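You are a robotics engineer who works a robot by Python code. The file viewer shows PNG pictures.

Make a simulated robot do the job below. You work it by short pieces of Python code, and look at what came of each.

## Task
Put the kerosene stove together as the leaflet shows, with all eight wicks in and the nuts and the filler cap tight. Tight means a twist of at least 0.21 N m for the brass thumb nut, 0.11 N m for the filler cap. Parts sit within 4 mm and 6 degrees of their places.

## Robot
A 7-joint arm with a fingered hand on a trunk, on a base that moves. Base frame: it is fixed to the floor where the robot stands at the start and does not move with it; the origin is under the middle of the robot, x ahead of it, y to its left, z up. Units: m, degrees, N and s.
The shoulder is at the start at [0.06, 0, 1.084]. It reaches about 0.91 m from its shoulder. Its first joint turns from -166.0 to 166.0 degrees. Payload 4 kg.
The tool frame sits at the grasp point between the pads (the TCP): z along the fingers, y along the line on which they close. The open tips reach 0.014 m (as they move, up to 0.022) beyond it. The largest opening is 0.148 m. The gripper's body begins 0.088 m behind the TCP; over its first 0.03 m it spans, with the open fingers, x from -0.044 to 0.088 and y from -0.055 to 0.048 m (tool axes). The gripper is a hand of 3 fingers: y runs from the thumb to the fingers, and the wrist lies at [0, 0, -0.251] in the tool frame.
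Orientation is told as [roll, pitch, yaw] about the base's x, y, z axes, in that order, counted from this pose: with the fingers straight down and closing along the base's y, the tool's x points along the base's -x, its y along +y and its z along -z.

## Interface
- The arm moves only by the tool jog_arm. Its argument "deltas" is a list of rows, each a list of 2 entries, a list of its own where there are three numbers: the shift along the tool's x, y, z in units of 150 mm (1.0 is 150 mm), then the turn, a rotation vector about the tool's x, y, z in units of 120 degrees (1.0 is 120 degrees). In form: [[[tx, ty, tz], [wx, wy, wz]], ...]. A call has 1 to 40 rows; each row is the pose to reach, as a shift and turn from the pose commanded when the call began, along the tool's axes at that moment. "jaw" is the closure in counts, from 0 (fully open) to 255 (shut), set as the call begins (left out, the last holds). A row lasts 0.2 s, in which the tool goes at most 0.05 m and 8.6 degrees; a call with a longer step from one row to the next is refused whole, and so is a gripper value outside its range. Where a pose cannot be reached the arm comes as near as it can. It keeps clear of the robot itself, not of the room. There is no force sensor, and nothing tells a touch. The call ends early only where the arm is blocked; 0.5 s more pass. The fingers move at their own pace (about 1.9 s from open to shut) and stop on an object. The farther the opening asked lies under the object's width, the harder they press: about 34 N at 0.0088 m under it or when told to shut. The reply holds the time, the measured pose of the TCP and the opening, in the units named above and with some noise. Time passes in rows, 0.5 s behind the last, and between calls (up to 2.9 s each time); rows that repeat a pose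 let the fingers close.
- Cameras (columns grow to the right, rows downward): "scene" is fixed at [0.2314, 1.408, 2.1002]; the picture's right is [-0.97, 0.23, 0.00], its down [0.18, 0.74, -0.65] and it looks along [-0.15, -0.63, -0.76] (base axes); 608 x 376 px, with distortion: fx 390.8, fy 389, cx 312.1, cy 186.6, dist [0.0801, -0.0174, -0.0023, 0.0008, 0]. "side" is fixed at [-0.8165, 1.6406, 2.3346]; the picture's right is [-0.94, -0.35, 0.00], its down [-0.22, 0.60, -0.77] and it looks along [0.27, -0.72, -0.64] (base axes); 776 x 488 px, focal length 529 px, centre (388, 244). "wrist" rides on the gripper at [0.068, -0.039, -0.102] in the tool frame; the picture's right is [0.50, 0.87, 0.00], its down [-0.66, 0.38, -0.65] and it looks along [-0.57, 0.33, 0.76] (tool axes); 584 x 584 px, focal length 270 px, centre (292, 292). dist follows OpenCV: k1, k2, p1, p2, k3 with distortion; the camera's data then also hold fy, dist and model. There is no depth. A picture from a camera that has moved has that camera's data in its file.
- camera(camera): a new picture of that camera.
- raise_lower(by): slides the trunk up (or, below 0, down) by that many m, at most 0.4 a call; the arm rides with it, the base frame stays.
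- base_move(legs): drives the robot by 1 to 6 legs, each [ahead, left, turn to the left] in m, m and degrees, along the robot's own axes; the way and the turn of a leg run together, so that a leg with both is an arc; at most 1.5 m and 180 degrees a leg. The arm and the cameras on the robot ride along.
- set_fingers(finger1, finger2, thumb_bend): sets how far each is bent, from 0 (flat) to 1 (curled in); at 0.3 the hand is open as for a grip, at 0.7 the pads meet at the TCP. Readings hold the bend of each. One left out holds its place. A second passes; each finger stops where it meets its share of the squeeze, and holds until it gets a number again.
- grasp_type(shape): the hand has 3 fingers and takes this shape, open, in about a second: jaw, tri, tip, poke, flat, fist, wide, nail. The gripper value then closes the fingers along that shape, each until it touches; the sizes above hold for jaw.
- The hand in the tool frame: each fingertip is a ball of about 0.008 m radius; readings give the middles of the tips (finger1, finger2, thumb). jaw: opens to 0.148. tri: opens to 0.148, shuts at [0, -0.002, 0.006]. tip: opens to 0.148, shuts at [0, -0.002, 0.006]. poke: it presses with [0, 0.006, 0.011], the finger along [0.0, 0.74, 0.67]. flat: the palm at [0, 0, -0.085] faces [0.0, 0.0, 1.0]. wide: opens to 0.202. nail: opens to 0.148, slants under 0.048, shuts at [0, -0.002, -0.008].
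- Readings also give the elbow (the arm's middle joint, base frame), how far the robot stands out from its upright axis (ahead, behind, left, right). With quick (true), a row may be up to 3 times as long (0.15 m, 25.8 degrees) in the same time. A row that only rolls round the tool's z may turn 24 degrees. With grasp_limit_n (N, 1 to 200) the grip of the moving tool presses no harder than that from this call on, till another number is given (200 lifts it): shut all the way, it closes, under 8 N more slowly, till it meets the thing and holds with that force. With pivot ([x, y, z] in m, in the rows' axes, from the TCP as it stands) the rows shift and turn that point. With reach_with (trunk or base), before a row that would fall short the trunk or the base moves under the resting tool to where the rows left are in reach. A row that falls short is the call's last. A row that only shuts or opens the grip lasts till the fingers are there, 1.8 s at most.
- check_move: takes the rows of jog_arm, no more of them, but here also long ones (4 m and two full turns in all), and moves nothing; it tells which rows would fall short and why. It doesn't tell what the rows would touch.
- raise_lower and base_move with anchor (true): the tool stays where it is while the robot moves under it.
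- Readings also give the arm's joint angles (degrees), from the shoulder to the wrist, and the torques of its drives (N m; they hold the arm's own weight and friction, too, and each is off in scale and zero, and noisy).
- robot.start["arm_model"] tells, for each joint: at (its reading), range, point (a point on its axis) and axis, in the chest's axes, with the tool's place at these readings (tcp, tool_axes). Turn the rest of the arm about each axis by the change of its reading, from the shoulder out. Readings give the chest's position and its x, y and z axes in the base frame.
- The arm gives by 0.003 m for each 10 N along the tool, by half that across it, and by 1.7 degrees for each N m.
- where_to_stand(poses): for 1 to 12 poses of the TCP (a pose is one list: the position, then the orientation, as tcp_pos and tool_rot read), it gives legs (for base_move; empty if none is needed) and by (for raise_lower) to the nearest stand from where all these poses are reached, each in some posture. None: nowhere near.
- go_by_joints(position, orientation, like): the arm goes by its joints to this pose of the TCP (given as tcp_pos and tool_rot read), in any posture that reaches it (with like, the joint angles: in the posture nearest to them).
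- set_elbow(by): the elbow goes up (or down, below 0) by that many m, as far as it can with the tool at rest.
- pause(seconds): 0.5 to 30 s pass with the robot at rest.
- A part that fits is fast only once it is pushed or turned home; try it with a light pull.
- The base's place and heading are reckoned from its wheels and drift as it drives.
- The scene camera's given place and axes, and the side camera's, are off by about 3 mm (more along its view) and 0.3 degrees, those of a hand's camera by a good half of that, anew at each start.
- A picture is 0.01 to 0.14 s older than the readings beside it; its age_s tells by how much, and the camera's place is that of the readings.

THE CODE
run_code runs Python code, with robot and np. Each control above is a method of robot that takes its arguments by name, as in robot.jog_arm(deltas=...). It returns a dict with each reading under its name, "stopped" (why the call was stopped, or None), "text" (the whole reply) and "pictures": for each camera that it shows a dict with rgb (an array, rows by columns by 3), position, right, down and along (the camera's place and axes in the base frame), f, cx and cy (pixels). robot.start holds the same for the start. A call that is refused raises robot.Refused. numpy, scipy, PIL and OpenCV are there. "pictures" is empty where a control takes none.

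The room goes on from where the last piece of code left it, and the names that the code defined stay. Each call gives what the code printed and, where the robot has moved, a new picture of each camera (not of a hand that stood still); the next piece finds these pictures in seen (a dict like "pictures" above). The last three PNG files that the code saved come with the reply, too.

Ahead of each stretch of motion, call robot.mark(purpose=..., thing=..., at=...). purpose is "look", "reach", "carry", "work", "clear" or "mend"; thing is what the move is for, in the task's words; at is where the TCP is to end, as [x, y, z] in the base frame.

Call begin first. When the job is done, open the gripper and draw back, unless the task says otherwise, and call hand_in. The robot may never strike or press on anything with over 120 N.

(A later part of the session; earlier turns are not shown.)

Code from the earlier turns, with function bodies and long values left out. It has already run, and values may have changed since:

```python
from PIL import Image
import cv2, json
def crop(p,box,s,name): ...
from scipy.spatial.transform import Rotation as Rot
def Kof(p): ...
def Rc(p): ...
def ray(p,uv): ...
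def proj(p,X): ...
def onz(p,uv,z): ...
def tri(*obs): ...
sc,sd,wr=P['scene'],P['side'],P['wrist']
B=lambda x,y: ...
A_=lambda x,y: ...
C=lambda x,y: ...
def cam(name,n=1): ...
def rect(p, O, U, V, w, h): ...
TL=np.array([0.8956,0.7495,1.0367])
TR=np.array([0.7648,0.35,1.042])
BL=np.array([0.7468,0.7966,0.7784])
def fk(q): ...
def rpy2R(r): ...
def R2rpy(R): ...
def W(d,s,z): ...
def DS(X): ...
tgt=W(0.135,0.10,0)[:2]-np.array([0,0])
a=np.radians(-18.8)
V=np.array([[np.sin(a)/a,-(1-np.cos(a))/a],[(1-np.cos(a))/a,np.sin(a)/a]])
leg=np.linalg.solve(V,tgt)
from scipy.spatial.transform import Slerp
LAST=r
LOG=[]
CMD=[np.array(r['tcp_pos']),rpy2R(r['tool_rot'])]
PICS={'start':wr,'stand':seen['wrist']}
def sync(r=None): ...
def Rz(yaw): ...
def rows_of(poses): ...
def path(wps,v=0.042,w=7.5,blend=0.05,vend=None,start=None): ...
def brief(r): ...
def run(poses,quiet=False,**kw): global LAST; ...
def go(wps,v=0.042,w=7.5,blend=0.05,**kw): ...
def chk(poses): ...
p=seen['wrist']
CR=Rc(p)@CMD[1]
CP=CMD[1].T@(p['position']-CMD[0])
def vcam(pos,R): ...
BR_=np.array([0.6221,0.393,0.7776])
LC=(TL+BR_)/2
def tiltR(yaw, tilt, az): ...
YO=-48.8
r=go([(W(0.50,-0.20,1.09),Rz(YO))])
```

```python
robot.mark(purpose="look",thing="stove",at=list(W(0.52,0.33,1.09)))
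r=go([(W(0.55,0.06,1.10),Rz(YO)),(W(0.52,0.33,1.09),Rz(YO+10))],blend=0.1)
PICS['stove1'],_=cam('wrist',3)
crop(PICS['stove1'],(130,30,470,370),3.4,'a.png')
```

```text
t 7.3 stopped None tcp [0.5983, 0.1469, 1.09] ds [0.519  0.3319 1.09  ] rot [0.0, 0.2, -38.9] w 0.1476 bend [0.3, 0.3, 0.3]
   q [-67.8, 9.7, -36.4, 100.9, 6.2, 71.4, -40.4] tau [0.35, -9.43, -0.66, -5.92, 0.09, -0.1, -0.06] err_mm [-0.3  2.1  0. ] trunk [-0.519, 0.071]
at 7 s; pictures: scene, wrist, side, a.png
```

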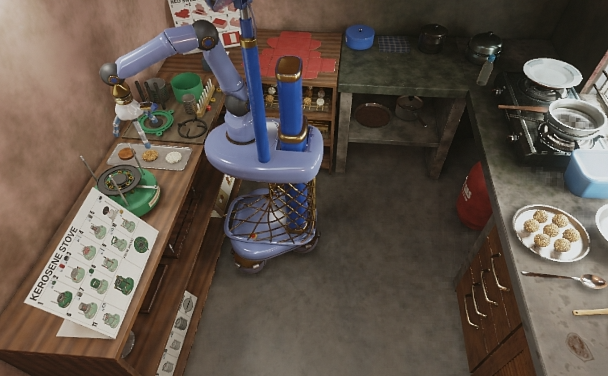

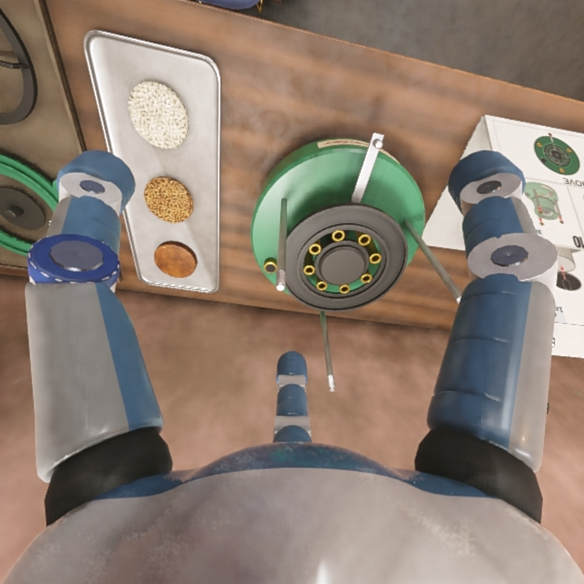

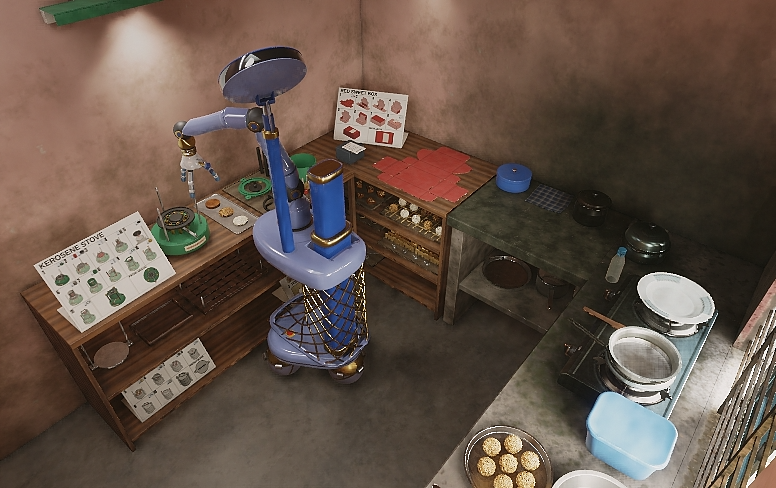

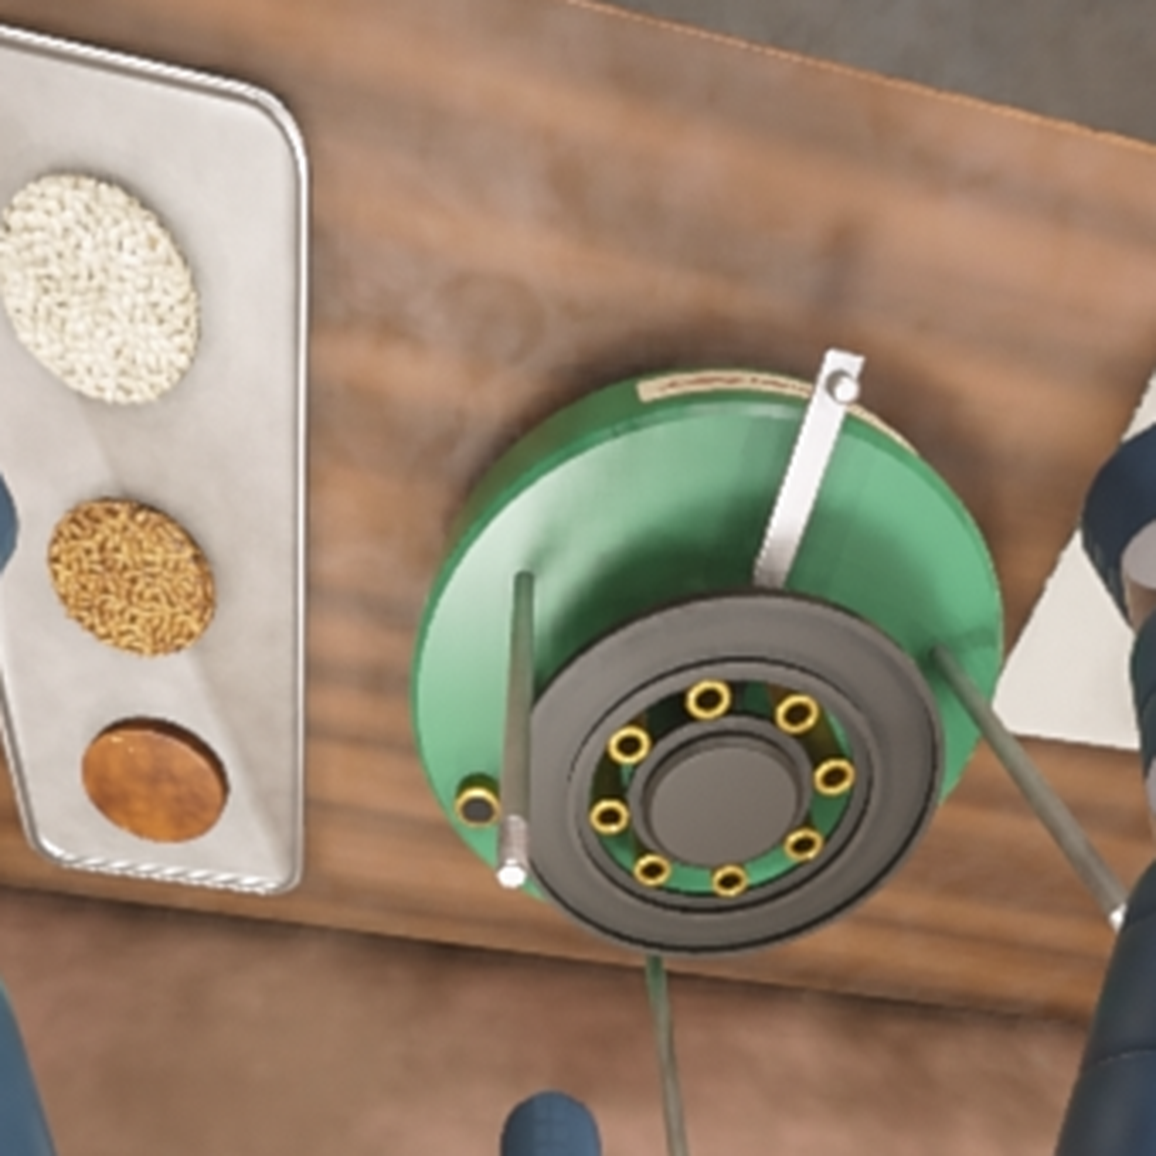

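```python
p=PICS['stove1']; print(p['position']-(CMD[0]+CMD[1]@CP))
R=tiltR(-18.8-30+10,30,-18.8+10); pos=W(0.285,0.68,1.085)-R@CP; c=vcam(pos,R)
print(DS(pos),np.linalg.norm(pos-R[:,2]*.251-W(.193,.1,1.084)),proj(c,[TL,TR,BR_,BL]).round())
ps=path([(W(0.43,0.52,1.09),tiltR(-38.8,15,-8.8)),(pos,R)],blend=0.1); chk(ps)
robot.mark(purpose="look",thing="leaflet",at=list(pos))
r=run(ps)
PICS['leaf'],_=cam('wrist',4)
off=np.zeros(3)
Image.fromarray(rect(PICS['leaf'],TL-(TR-TL)*.04-(BL-TL)*.04,(TR-TL)/1400,(BL-TL)/1000,1520,1090)).save('a.png')
```

```text
[ 0.0009  0.0001 -0.0006]
[0.4027 0.7015 1.035 ] 0.6097399475041214 [[482. 349.]
 [151. 346.]
 [144.  34.]
 [540. 100.]]
every row is in reach
fingertips at the last pose, as now bent (base frame): [[0.586, 0.61, 1.009], [0.68, 0.523, 1.071], [0.564, 0.469, 1.009]]
t 10.6 stopped None tcp [0.6085, 0.533, 1.0348] ds [0.4043 0.7007 1.0348] rot [16.0, -25.6, -42.6] w 0.1476 bend [0.3, 0.3, 0.3]
   q [-94.1, 47.2, -25.5, 58.6, -10.0, 65.6, 11.2] tau [0.22, -19.34, -2.0, -6.06, -0.37, -0.22, -0.06] err_mm [ 1.2 -1.3 -0.2] trunk [-0.519, 0.071]
at 11 s; pictures: scene, wrist, side, a.png
```

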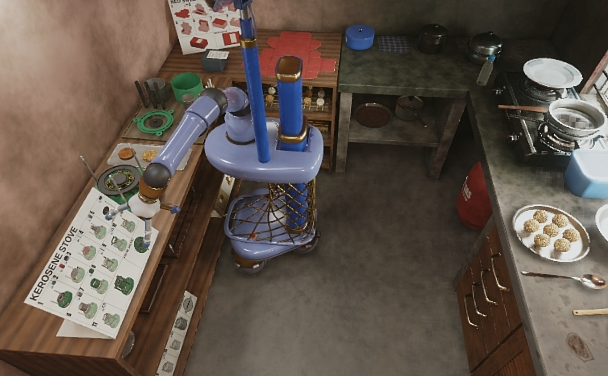

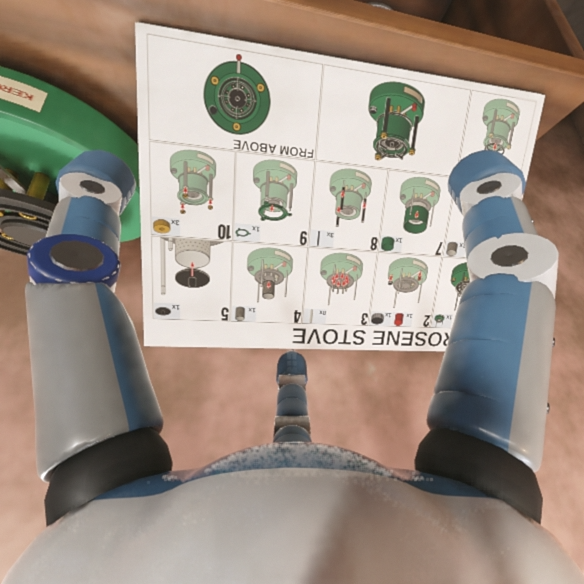

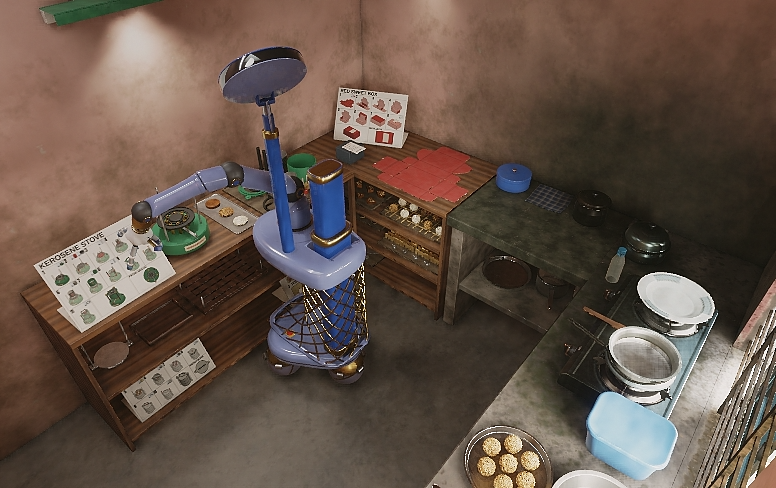

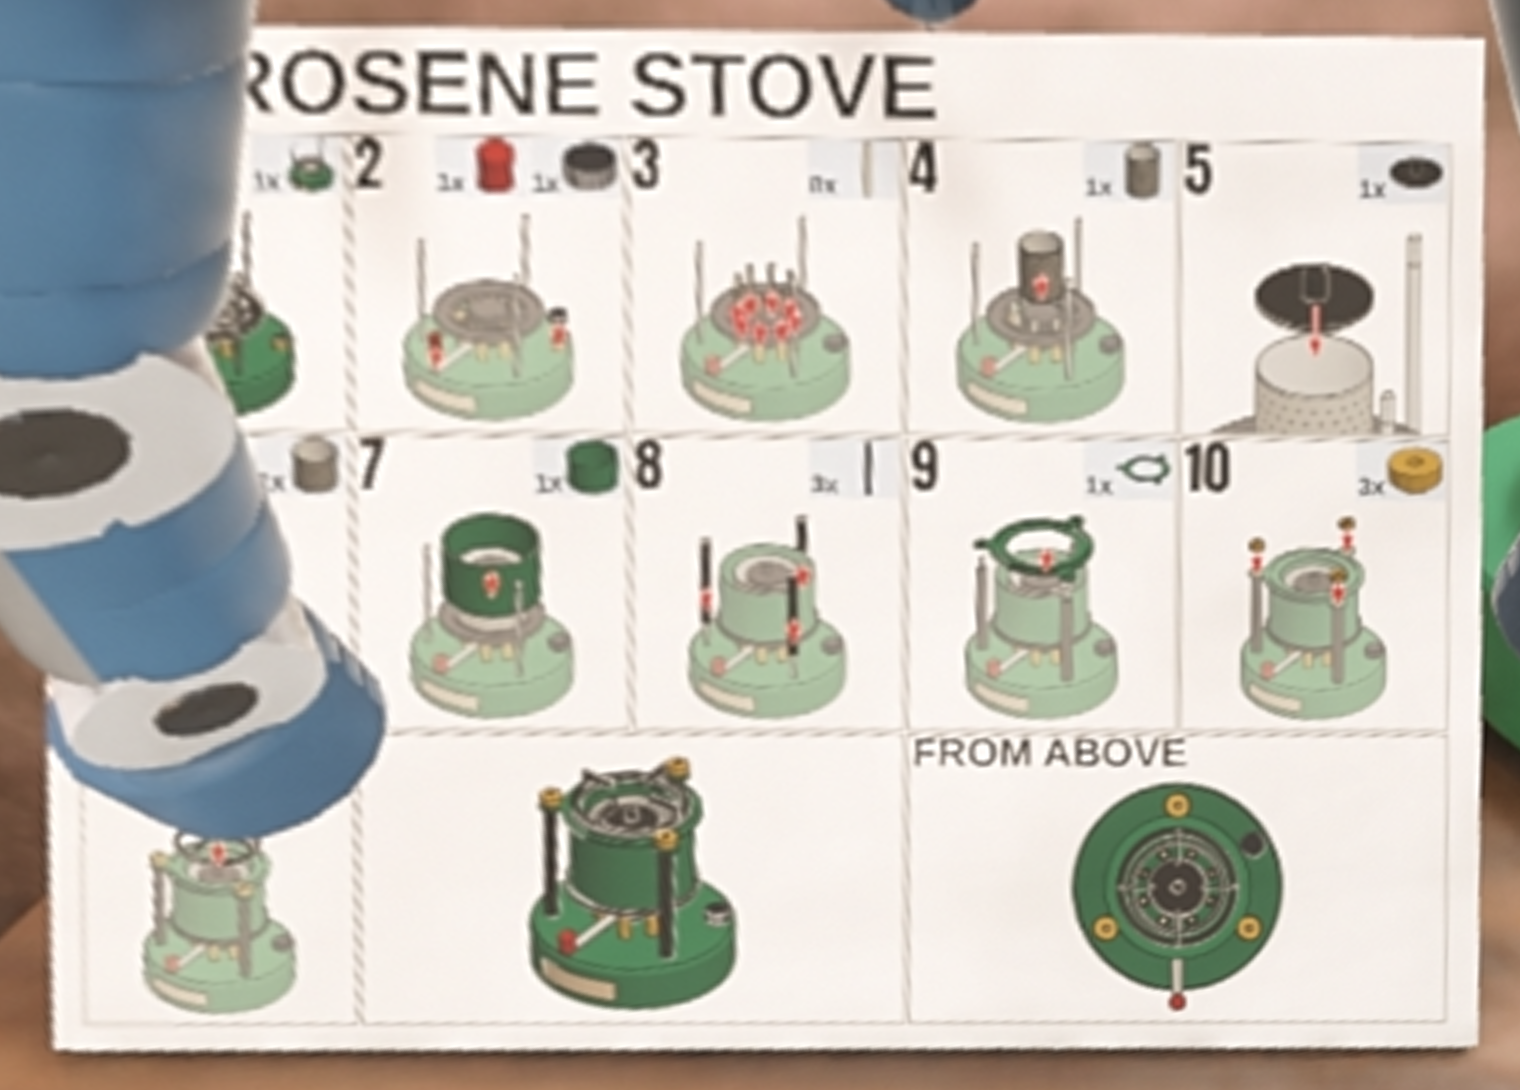

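```python
p=PICS['leaf']
im=Image.fromarray(p['rgb']).crop((190,40,440,175)).rotate(180); im.resize((1500,810),Image.BICUBIC).save('a.png')
im=Image.fromarray(p['rgb']).crop((140,140,470,335)).rotate(180); im.resize((1650,975),Image.BICUBIC).save('b.png')
crop(PICS['stove1'],(250,190,420,320),8,'c.png')
```

```text
at 11 s; pictures: a.png, b.png, c.png
```

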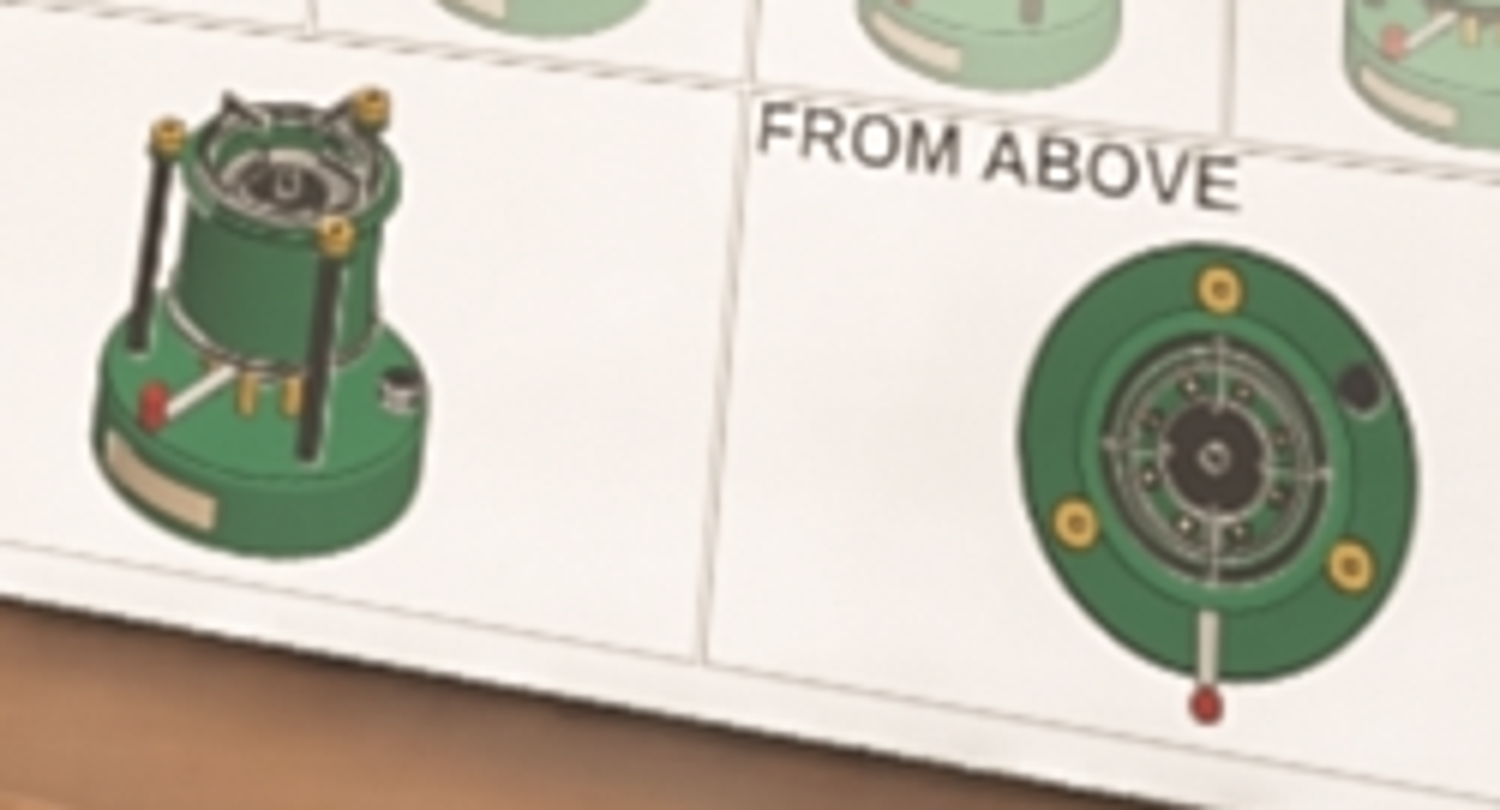

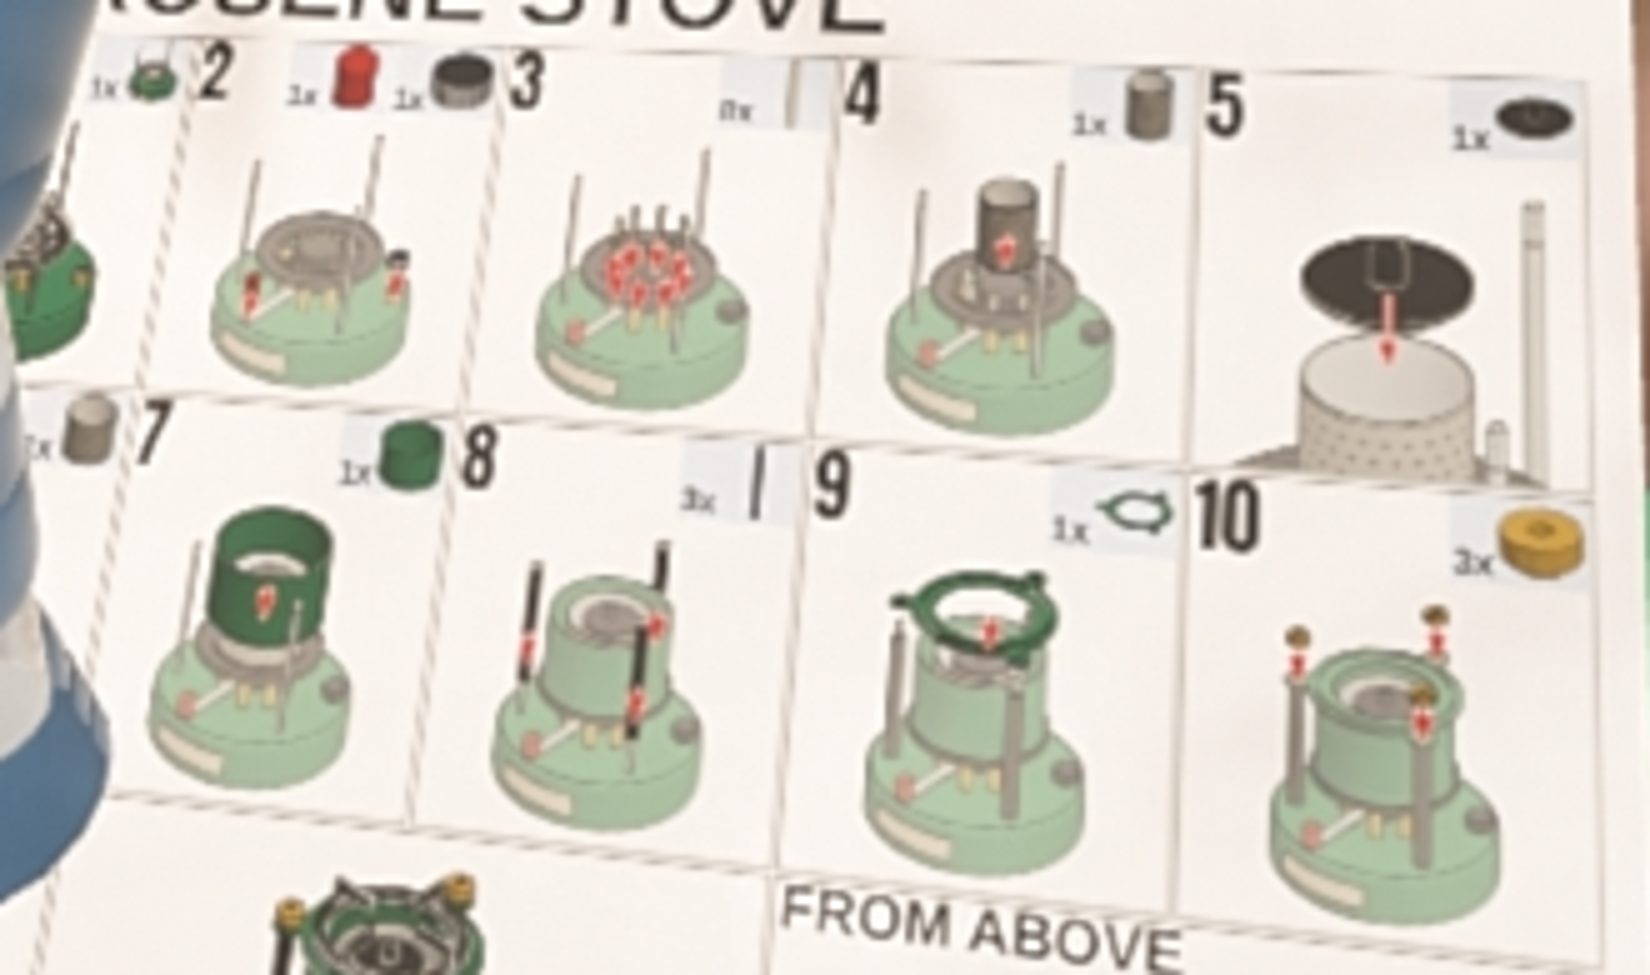

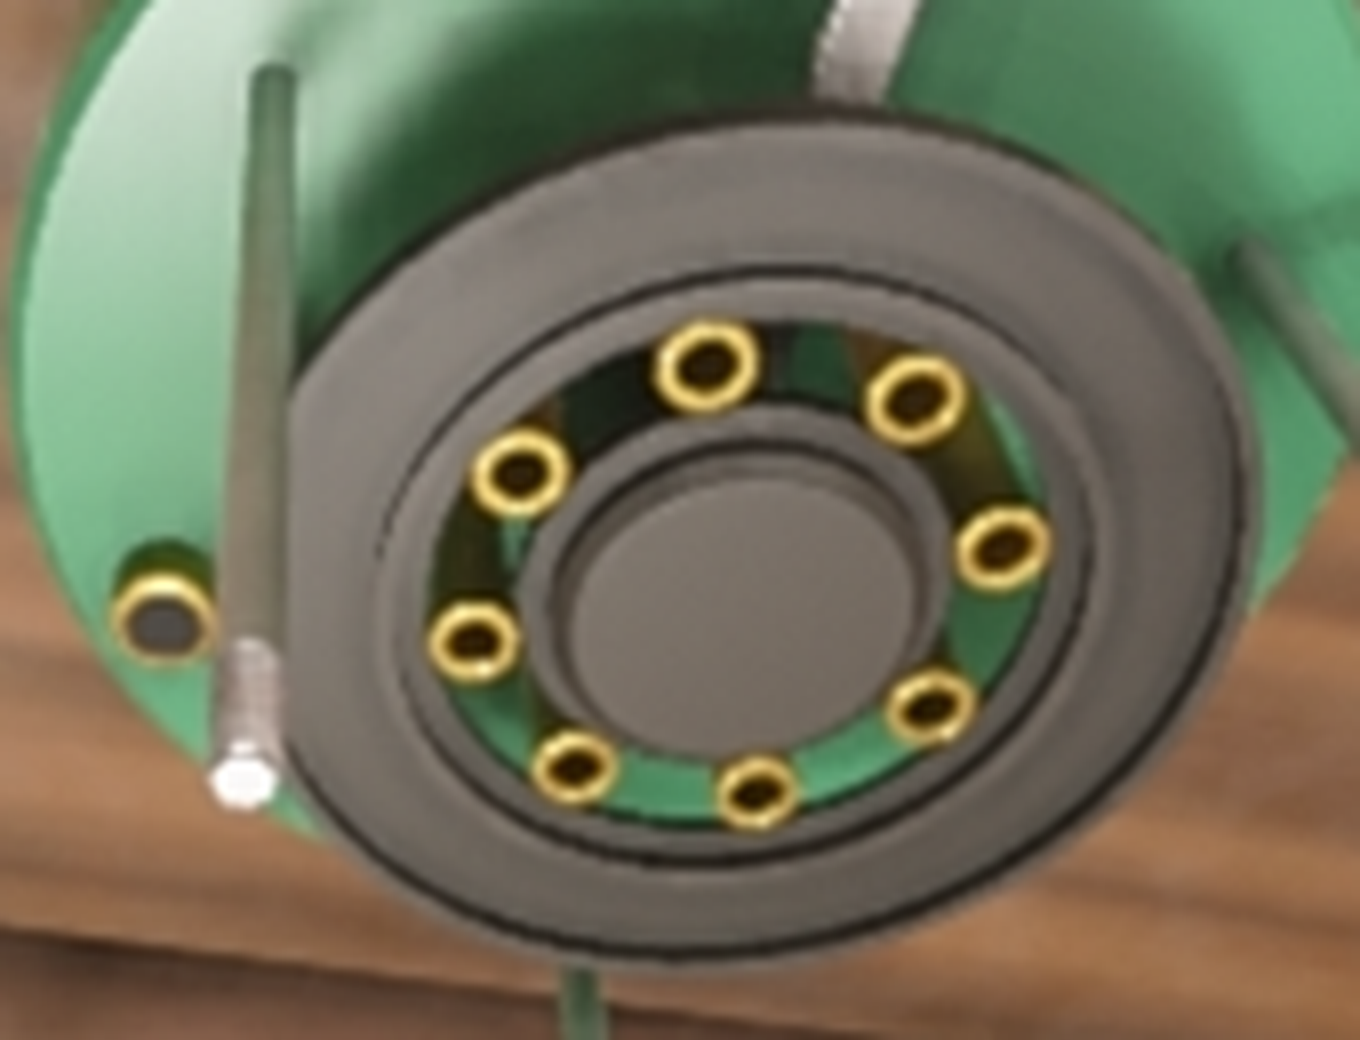

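```python
for i in range(6):
    r=robot.camera(camera='wrist'); p=r['pictures']['wrist']; print(p['position'],p['along'],p['right'],list(r.keys()))
print(CMD[0]+CMD[1]@CP, (CR@CMD[1].T))
p=PICS['stove1']
for n,uv,z in [('peg',(378.2,144),0.875),('neck',(270.3,267.3),0.85),('t',(338.3,235.8),.91),('t5',(344.6,289),.91),('rodC',(280.4,287.5),1.02),('rodA',(332,388),1.02)]:
    print(n,DS(onz(p,uv,z)))
p=PICS['mat1']
for n,uv,z in [('knob',(288.3,94),0.80),('cap',(207.5,287),0.795),('n1',(146.5,78),0.79),('n2',(227.5,89),.79),('w1',(133,130),.86),('w8',(335,135),.86)]:
    print(n,DS(onz(p,uv,z)))
```

```text
[0.491  0.5506 1.0852] [ 0.9323 -0.1473 -0.3302] [0.1562 0.9878 0.0004] ['stopped', 'text', 'taken', 'pictures']
[0.491  0.5506 1.0852] [ 0.9323 -0.1473 -0.3302] [0.1562 0.9878 0.0004] ['stopped', 'text', 'taken', 'pictures']
[0.491  0.5506 1.0852] [ 0.9323 -0.1473 -0.3302] [0.1562 0.9878 0.0004] ['stopped', 'text', 'taken', 'pictures']
[0.491  0.5506 1.0852] [ 0.9323 -0.1473 -0.3302] [0.1562 0.9878 0.0004] ['stopped', 'text', 'taken', 'pictures']
[0.491  0.5506 1.0852] [ 0.9323 -0.1473 -0.3302] [0.1562 0.9878 0.0004] ['stopped', 'text', 'taken', 'pictures']
[0.491  0.5506 1.0852] [ 0.9323 -0.1473 -0.3302] [0.1562 0.9878 0.0004] ['stopped', 'text', 'taken', 'pictures']
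[0.4889 0.5519 1.085 ] [[ 0.154   0.9881  0.0009]
 [ 0.3271 -0.0519  0.9436]
 [ 0.9324 -0.145  -0.3311]]
peg [0.4942 0.417  0.875 ]
neck [0.6894 0.3243 0.85  ]
t [0.5881 0.3959 0.91  ]
t5 [0.6652 0.4272 0.91  ]
rodC [0.5863 0.3309 1.02  ]
rodA [0.7326 0.415  1.02  ]
knob [ 0.4538 -0.2043  0.8   ]
cap [ 0.7516 -0.3609  0.795 ]
n1 [ 0.4395 -0.3695  0.79  ]
n2 [ 0.4498 -0.2767  0.79  ]
w1 [ 0.4803 -0.3696  0.86  ]
w8 [ 0.485  -0.1535  0.86  ]
at 11 s; pictures: none, as the robot has not moved
```

```python
HE=[]  # (reading, picture) pairs
def snap(name=None,n=3):
    p,_=cam('wrist',n); p['read']=(np.array(LAST['tcp_pos']),rpy2R(LAST['tool_rot'])); p['q']=LAST['joint angles']; p['tips']=LAST['fingertips']
    HE.append(p)
    if name: PICS[name]=p
    return p
snap(n=1)
robot.mark(purpose="look",thing="stove",at=list(W(0.555,0.475,1.08)))
r=go([(W(0.555,0.475,1.08),Rz(-98.8))])
p=snap('stove2')
crop(p,(130,30,470,370),3.4,'a.png')
```

```text
t 14.0 stopped None tcp [0.6792, 0.2699, 1.0782] ds [0.556  0.4744 1.0782] rot [0.0, -0.1, -98.7] w 0.1476 bend [0.3, 0.3, 0.3]
   q [-65.1, 32.6, -30.8, 71.4, 16.1, 80.4, 25.3] tau [0.41, -15.5, -1.53, -6.06, 0.13, -0.1, -0.05] err_mm [ 0.7 -0.9 -1.8] trunk [-0.519, 0.071]
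at 14 s; pictures: scene, wrist, side, a.png
```

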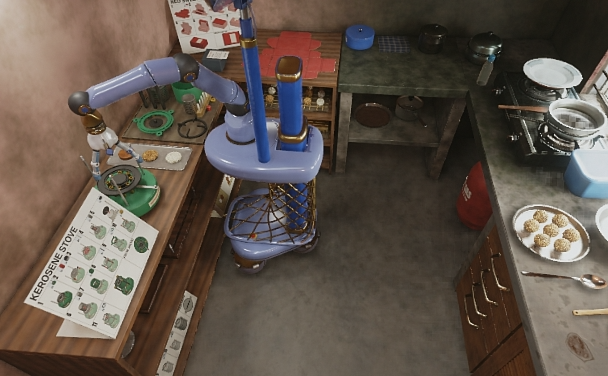

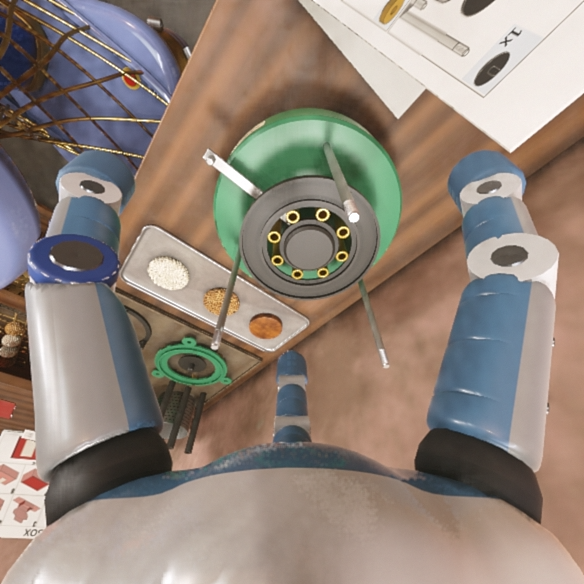

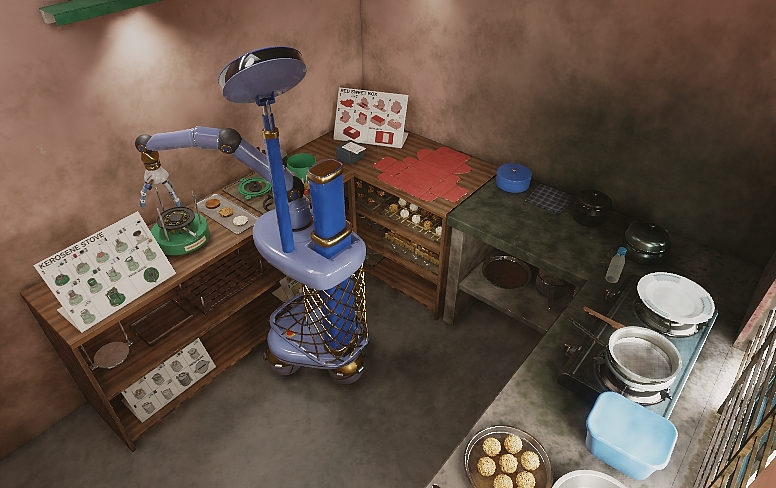

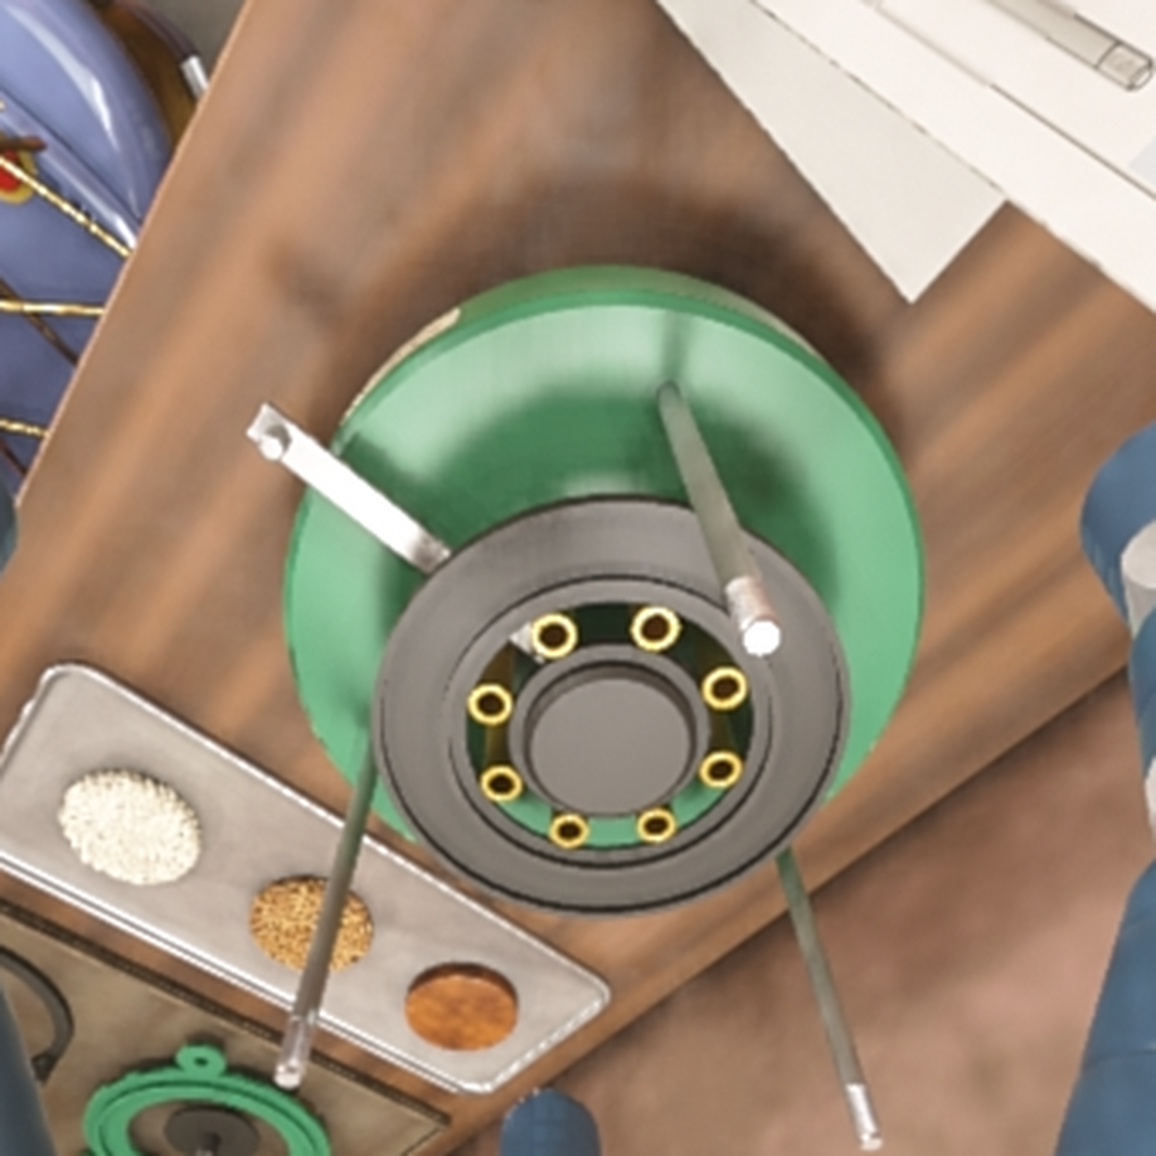

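```python
from scipy import ndimage as ndi
from scipy.optimize import least_squares
def tube_c(p,uv,rad=4.0):
    im=p['rgb'].astype(float); g=im[...,0]+im[...,1]
    c=np.array(uv,float)
    for it in range(3):
        pts=[]
        for a in np.linspace(0,2*np.pi,32,endpoint=False):
            t=np.linspace(0,rad*1.4,60); xs=c[0]-.5+t*np.cos(a); ys=c[1]-.5+t*np.sin(a)
            v=ndi.map_coordinates(g,[ys,xs],order=1); lo=v[:10].min(); hi=v.max(); k=np.argmax(v>(lo+hi)/2)
            if k>0:
                f=((lo+hi)/2-v[k-1])/(v[k]-v[k-1]); tt=t[k-1]+f*(t[1]-t[0]); pts.append([c[0]+tt*np.cos(a),c[1]+tt*np.sin(a)])
        e=cv2.fitEllipse(np.array(pts,np.float32)); c=np.array(e[0])
    return c,e[1]
Q=lambda x,y:(130+x/3.4,30+y/3.4)
t1=[Q(708,700),Q(797,713),Q(833,776),Q(803,843),Q(729,879),Q(652,870),Q(608,816),Q(629,745)]
t2=[Q(490,704),Q(554,636),Q(655,628),Q(724,688),Q(720,769),Q(656,825),Q(569,830),Q(501,783)]
p1,p2=PICS['stove1'],PICS['stove2']
T=[]
for a,b in zip(t1,t2):
    ca,ea=tube_c(p1,a);cb,eb=tube_c(p2,b); X,e=tri((p1,ca),(p2,cb)); T.append(X)
    print(ca,cb,DS(X),e,np.array(ea)*((X-p1['position'])@p1['along'])/270)
T=np.array(T); print(DS(T.mean(0)),np.linalg.norm(T-T.mean(0),axis=1))
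for n,a,b in [('peg',Q(846,390),Q(272,447)),('rodC',Q(511,874),Q(288,1076)),('lev1',Q(828,349),Q(247,431)),('lev2',Q(865,356),Q(266,403))]:
    X,e=tri((p1,a),(p2,b)); print(n,DS(X),e)
X,e=tri((p1,(332.3,389)),(p2,Q(870,1141)));print('A',DS(X),e)
for p in HE: 
    t,R=p['read']; print(R.T@(p['position']-t))
crop(p1,(360,120,400,170),16,'a.png');crop(p2,(195,140,235,190),16,'b.png')
```

```text
[338.4427 235.7726] [274.2959 237.2021] [0.593  0.399  0.8999] [0.0001, 0.0001] [0.0075 0.0095]
[364.4737 240.0331] [292.8061 217.0713] [0.5935 0.4322 0.8996] [0.0001, 0.0001] [0.0073 0.0096]
[375.3494 258.5984] [322.7577 214.8264] [0.6173 0.4555 0.8992] [0.0001, 0.0001] [0.0067 0.0094]
[366.3234 278.5777] [343.2649 232.3882] [0.6506 0.4554 0.8991] [0.0, 0.0] [0.0059 0.0089]
[344.5832 289.2182] [342.0011 256.5557] [0.674  0.4315 0.8992] [0.0, 0.0] [0.0059 0.0085]
[321.926  286.0268] [322.9915 272.8935] [0.6735 0.3983 0.8996] [0.0, 0.0] [0.0062 0.0083]
[309.2926 270.2248] [297.4257 274.4317] [0.6496 0.375  0.8998] [0.0, 0.0] [0.0064 0.0086]
[315.0632 249.304 ] [277.4658 260.7026] [0.6163 0.3753 0.9   ] [0.0001, 0.0001] [0.0073 0.0089]
[0.6335 0.4153 0.8995] [0.0436 0.0434 0.0434 0.0436 0.0437 0.0435 0.0434 0.0435]
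peg [0.4937 0.4165 0.8797] [0.0004, 0.0004]
rodC [0.5831 0.3304 1.0234] [0.0, 0.0]
lev1 [0.4852 0.4108 0.8676] [0.0009, 0.0009]
lev2 [0.4855 0.4223 0.8685] [0.0003, 0.0003]
A [0.7318 0.4148 1.0224] [0.0006, 0.0006]
[ 0.067  -0.0398 -0.1029]
[ 0.0677 -0.0376 -0.1039]
at 14 s; pictures: a.png, b.png
```

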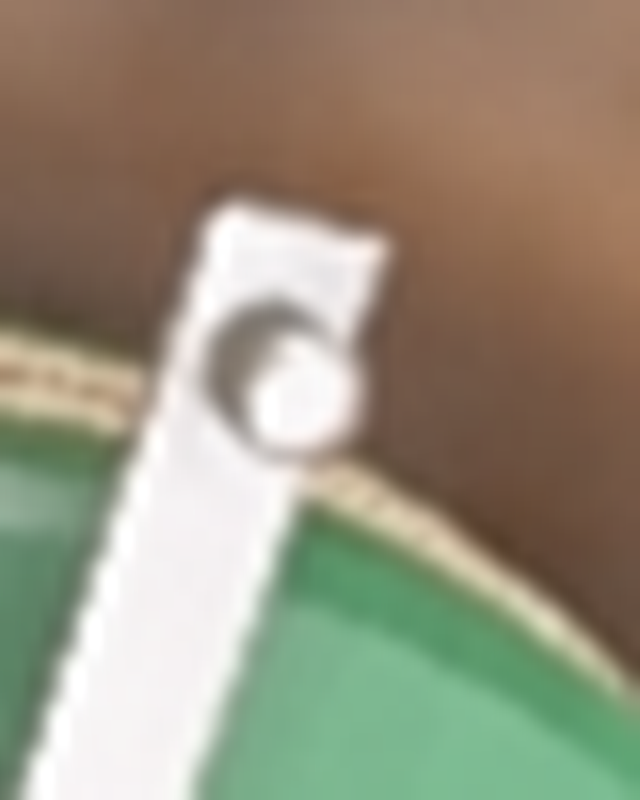

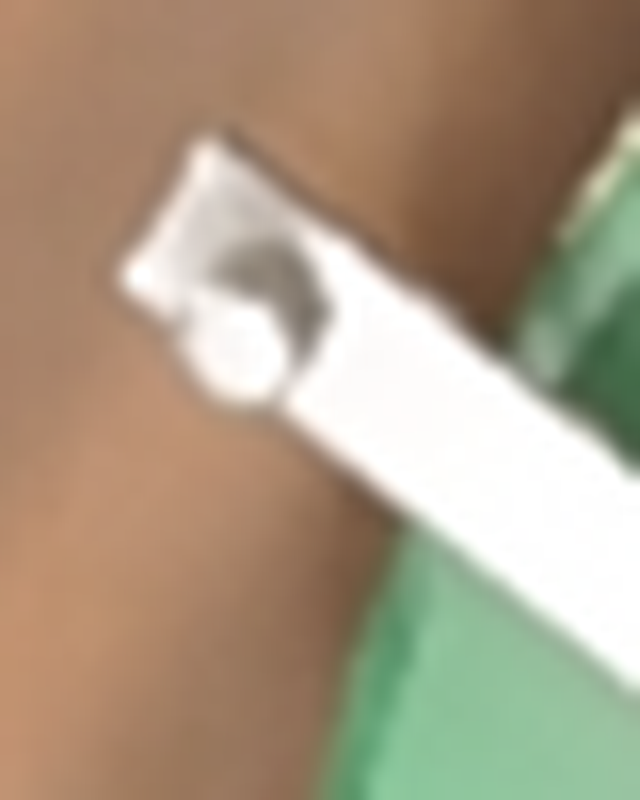

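```python
SC=T.mean(0)
def circ(c,r,z,n=120):
    a=np.linspace(0,2*np.pi,n); return np.stack([c[0]+r*np.cos(a),c[1]+r*np.sin(a),np.full(n,z)],1)
def over(p,box,s,name,curves=(),pts=(),gain=1.0,gamma=1.0):
    im=Image.fromarray(p['rgb']).crop(box); im=np.array(im.resize((int(im.width*s),int(im.height*s)),Image.BICUBIC))
    if gain!=1 or gamma!=1: im=np.clip(255*(im/255.*gain)**gamma,0,255).astype(np.uint8)
    im=np.ascontiguousarray(im)
    cols=[(255,0,0),(0,255,255),(255,0,255),(0,90,255),(255,255,0),(0,255,0)]
    for i,cv in enumerate(curves):
        uv=(proj(p,cv)-box[:2])*s-.5
        cv2.polylines(im,[np.round(uv*16).astype(np.int32)],False,cols[i%6],1,cv2.LINE_AA,4)
    for X in pts:
        u=(proj(p,X)[0]-box[:2])*s-.5; cv2.drawMarker(im,(int(round(u[0])),int(round(u[1]))),(255,0,0),cv2.MARKER_CROSS,14,1)
    if name: Image.fromarray(im).save(name)
    return im
def polar(p,c,z,r0,r1,res=0.0002,n=720):
    a=np.linspace(0,2*np.pi,n,endpoint=False); rr=np.arange(r0,r1,res)
    X=np.stack([c[0]+rr[:,None]*np.cos(a),c[1]+rr[:,None]*np.sin(a),np.full((len(rr),n),z)],-1)
    uv=(proj(p,X.reshape(-1,3))-.5).reshape(len(rr),n,2).astype(np.float32)
    return cv2.remap(p['rgb'],uv[...,0],uv[...,1],cv2.INTER_CUBIC)
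def fitcirc(obs,x0,fix={}):
    # obs: list of (pic,[uv]) ; x=(cx,cy,r,z)
    free=[i for i in range(4) if i not in fix]
    def full(y):
        x=np.array(x0,float); x[free]=y
        for k,v in fix.items(): x[k]=v
        return x
    def f(y):
        x=full(y); return np.array([np.linalg.norm(onz(p,uv,x[3])[:2]-x[:2])-x[2] for p,us in obs for uv in us])*1000
    s=least_squares(f,np.array(x0,float)[free]); return full(s.x),np.round(s.fun,1)
E=lambda x,y:(250+x/8,190+y/8)
x,e=fitcirc([(p1,[E(820,108),E(1100,185),E(1263,480),E(1130,810),E(700,975),E(400,880),E(420,265)]),(p2,[Q(610,496),Q(851,700),Q(610,921),Q(372,715),Q(790,858),Q(450,555)])],[*SC[:2],.08,.89]);print(DS([x[0],x[1],x[3]]),x[2],e)
x,e=fitcirc([(p1,[Q(414,690),Q(1003,620),Q(730,400),Q(480,520),Q(920,460)]),(p2,[Q(285,590),Q(925,580),Q(600,292),Q(830,370),Q(370,410)])],[*SC[:2],.12,.83]);print(DS([x[0],x[1],x[3]]),x[2],e)
print('rodB base',DS(onz(p2,Q(667,386),0.84)),DS(tri((p1,Q(940,655)),(p2,Q(667,392)))[0]),'rodC base',DS(onz(p1,Q(524,578),0.84)))
cs=[circ(SC,.078,.897),circ(SC,.055,.897),circ(SC,.032,.897)]
a=over(p1,(250,190,420,320),7,None,cs);b=over(p2,(225,170,395,300),7,None,cs)
Image.fromarray(a).save('a.png');Image.fromarray(b).save('b.png')
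```

```text
[0.6331 0.4163 0.905 ] 0.08336806825381941 [ 1.3  0.6 -2.4  0.2 -1.  -3.2 -1.2  0.5 -1.1  1.1 -0.3  4.5  0.8]
[0.6337 0.4158 0.84  ] 0.12559567693248305 [-0.5 -0.3  0.4  0.2  0.3  1.2  0.   0.4  0.4 -2. ]
rodB base [0.5831 0.503  0.84  ] [0.5842 0.502  0.8454] rodC base [0.5846 0.3297 0.84  ]
at 14 s; pictures: a.png, b.png
```

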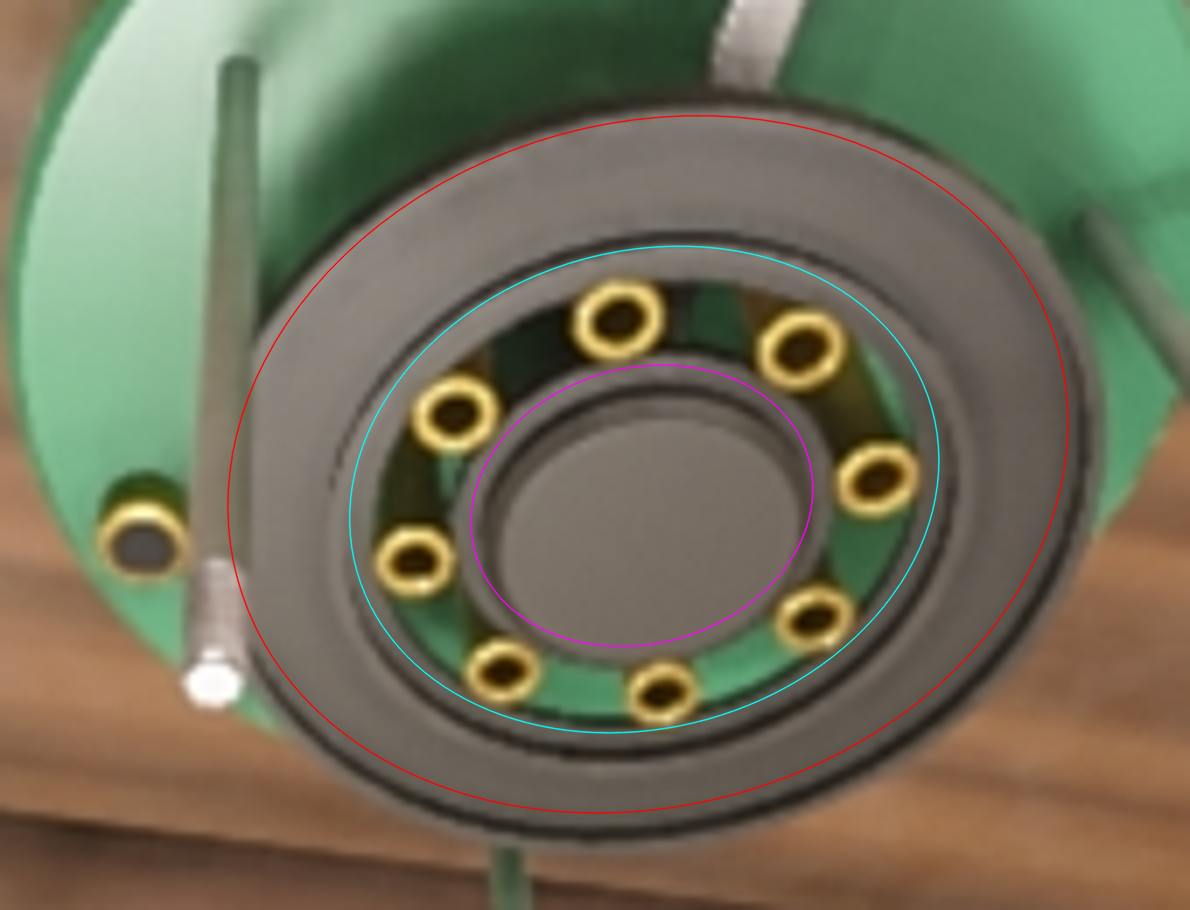

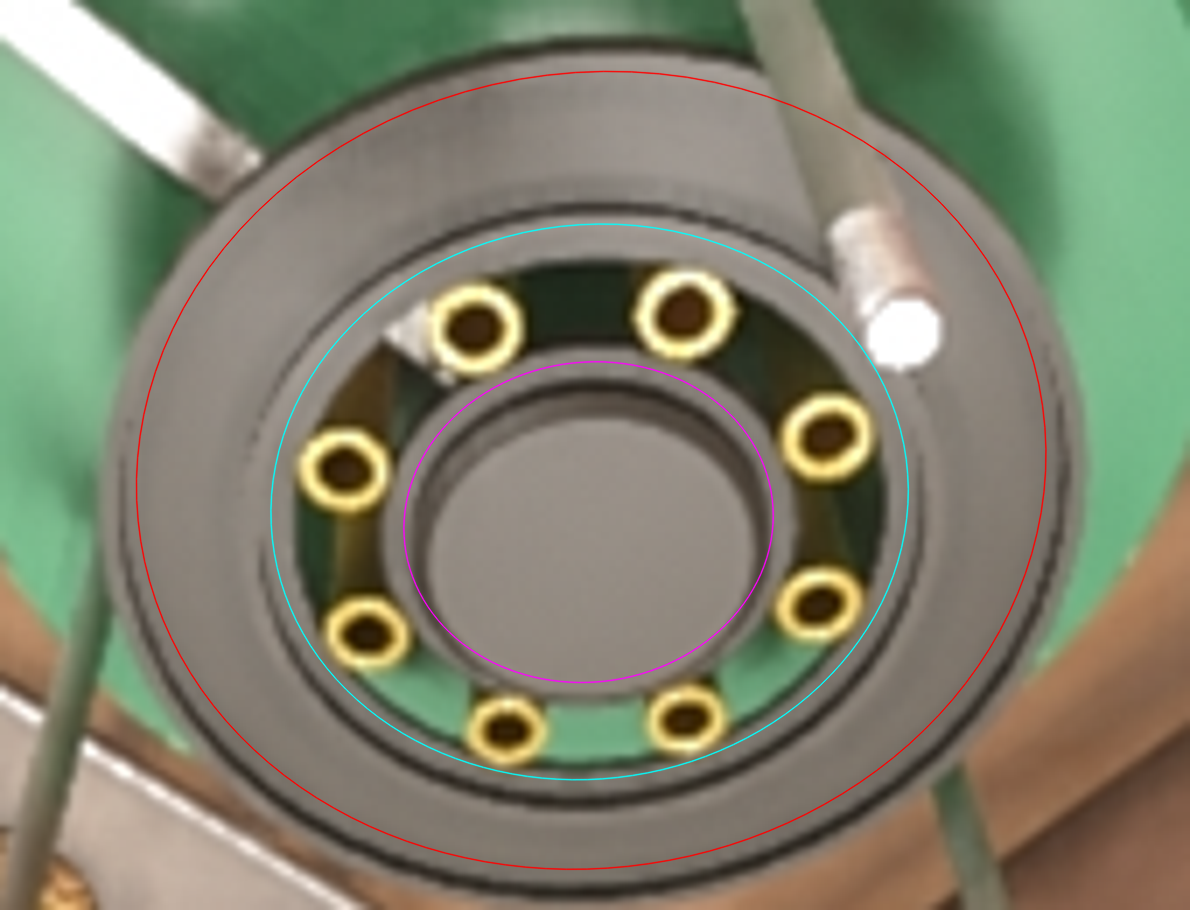

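```python
robot.mark(purpose="reach",thing="red knob",at=list(W(0.454,-0.204,0.895)))
r=go([(W(0.54,0.15,1.08),Rz(-103)),(W(0.454,-0.17,0.96),Rz(-108.8)),(W(0.452,-0.204,0.895),Rz(-108.8))],blend=0.1,jaw=193)
print(r['fingertips'])
p=snap('knob1')
crop(p,(130,60,470,400),3.4,'a.png')
```

```text
t 18.4 stopped None tcp [0.3625, -0.3387, 0.895] ds [ 0.4523 -0.2038  0.895 ] rot [-0.2, -0.1, -108.7] w 0.0363 bend [0.6, 0.6, 0.6]
   q [8.6, 33.4, -49.5, 117.7, 35.7, 45.2, -80.3] tau [-0.35, -12.35, -2.85, -4.21, 0.07, -0.04, -0.01] err_mm [0.4 0.1 0. ] trunk [-0.519, 0.071]
[[0.0233, 0.0132, 0.0055], [-0.0229, 0.0136, 0.0064], [-0.0003, -0.0256, 0.0058]]
at 18 s; pictures: scene, wrist, side, a.png
```

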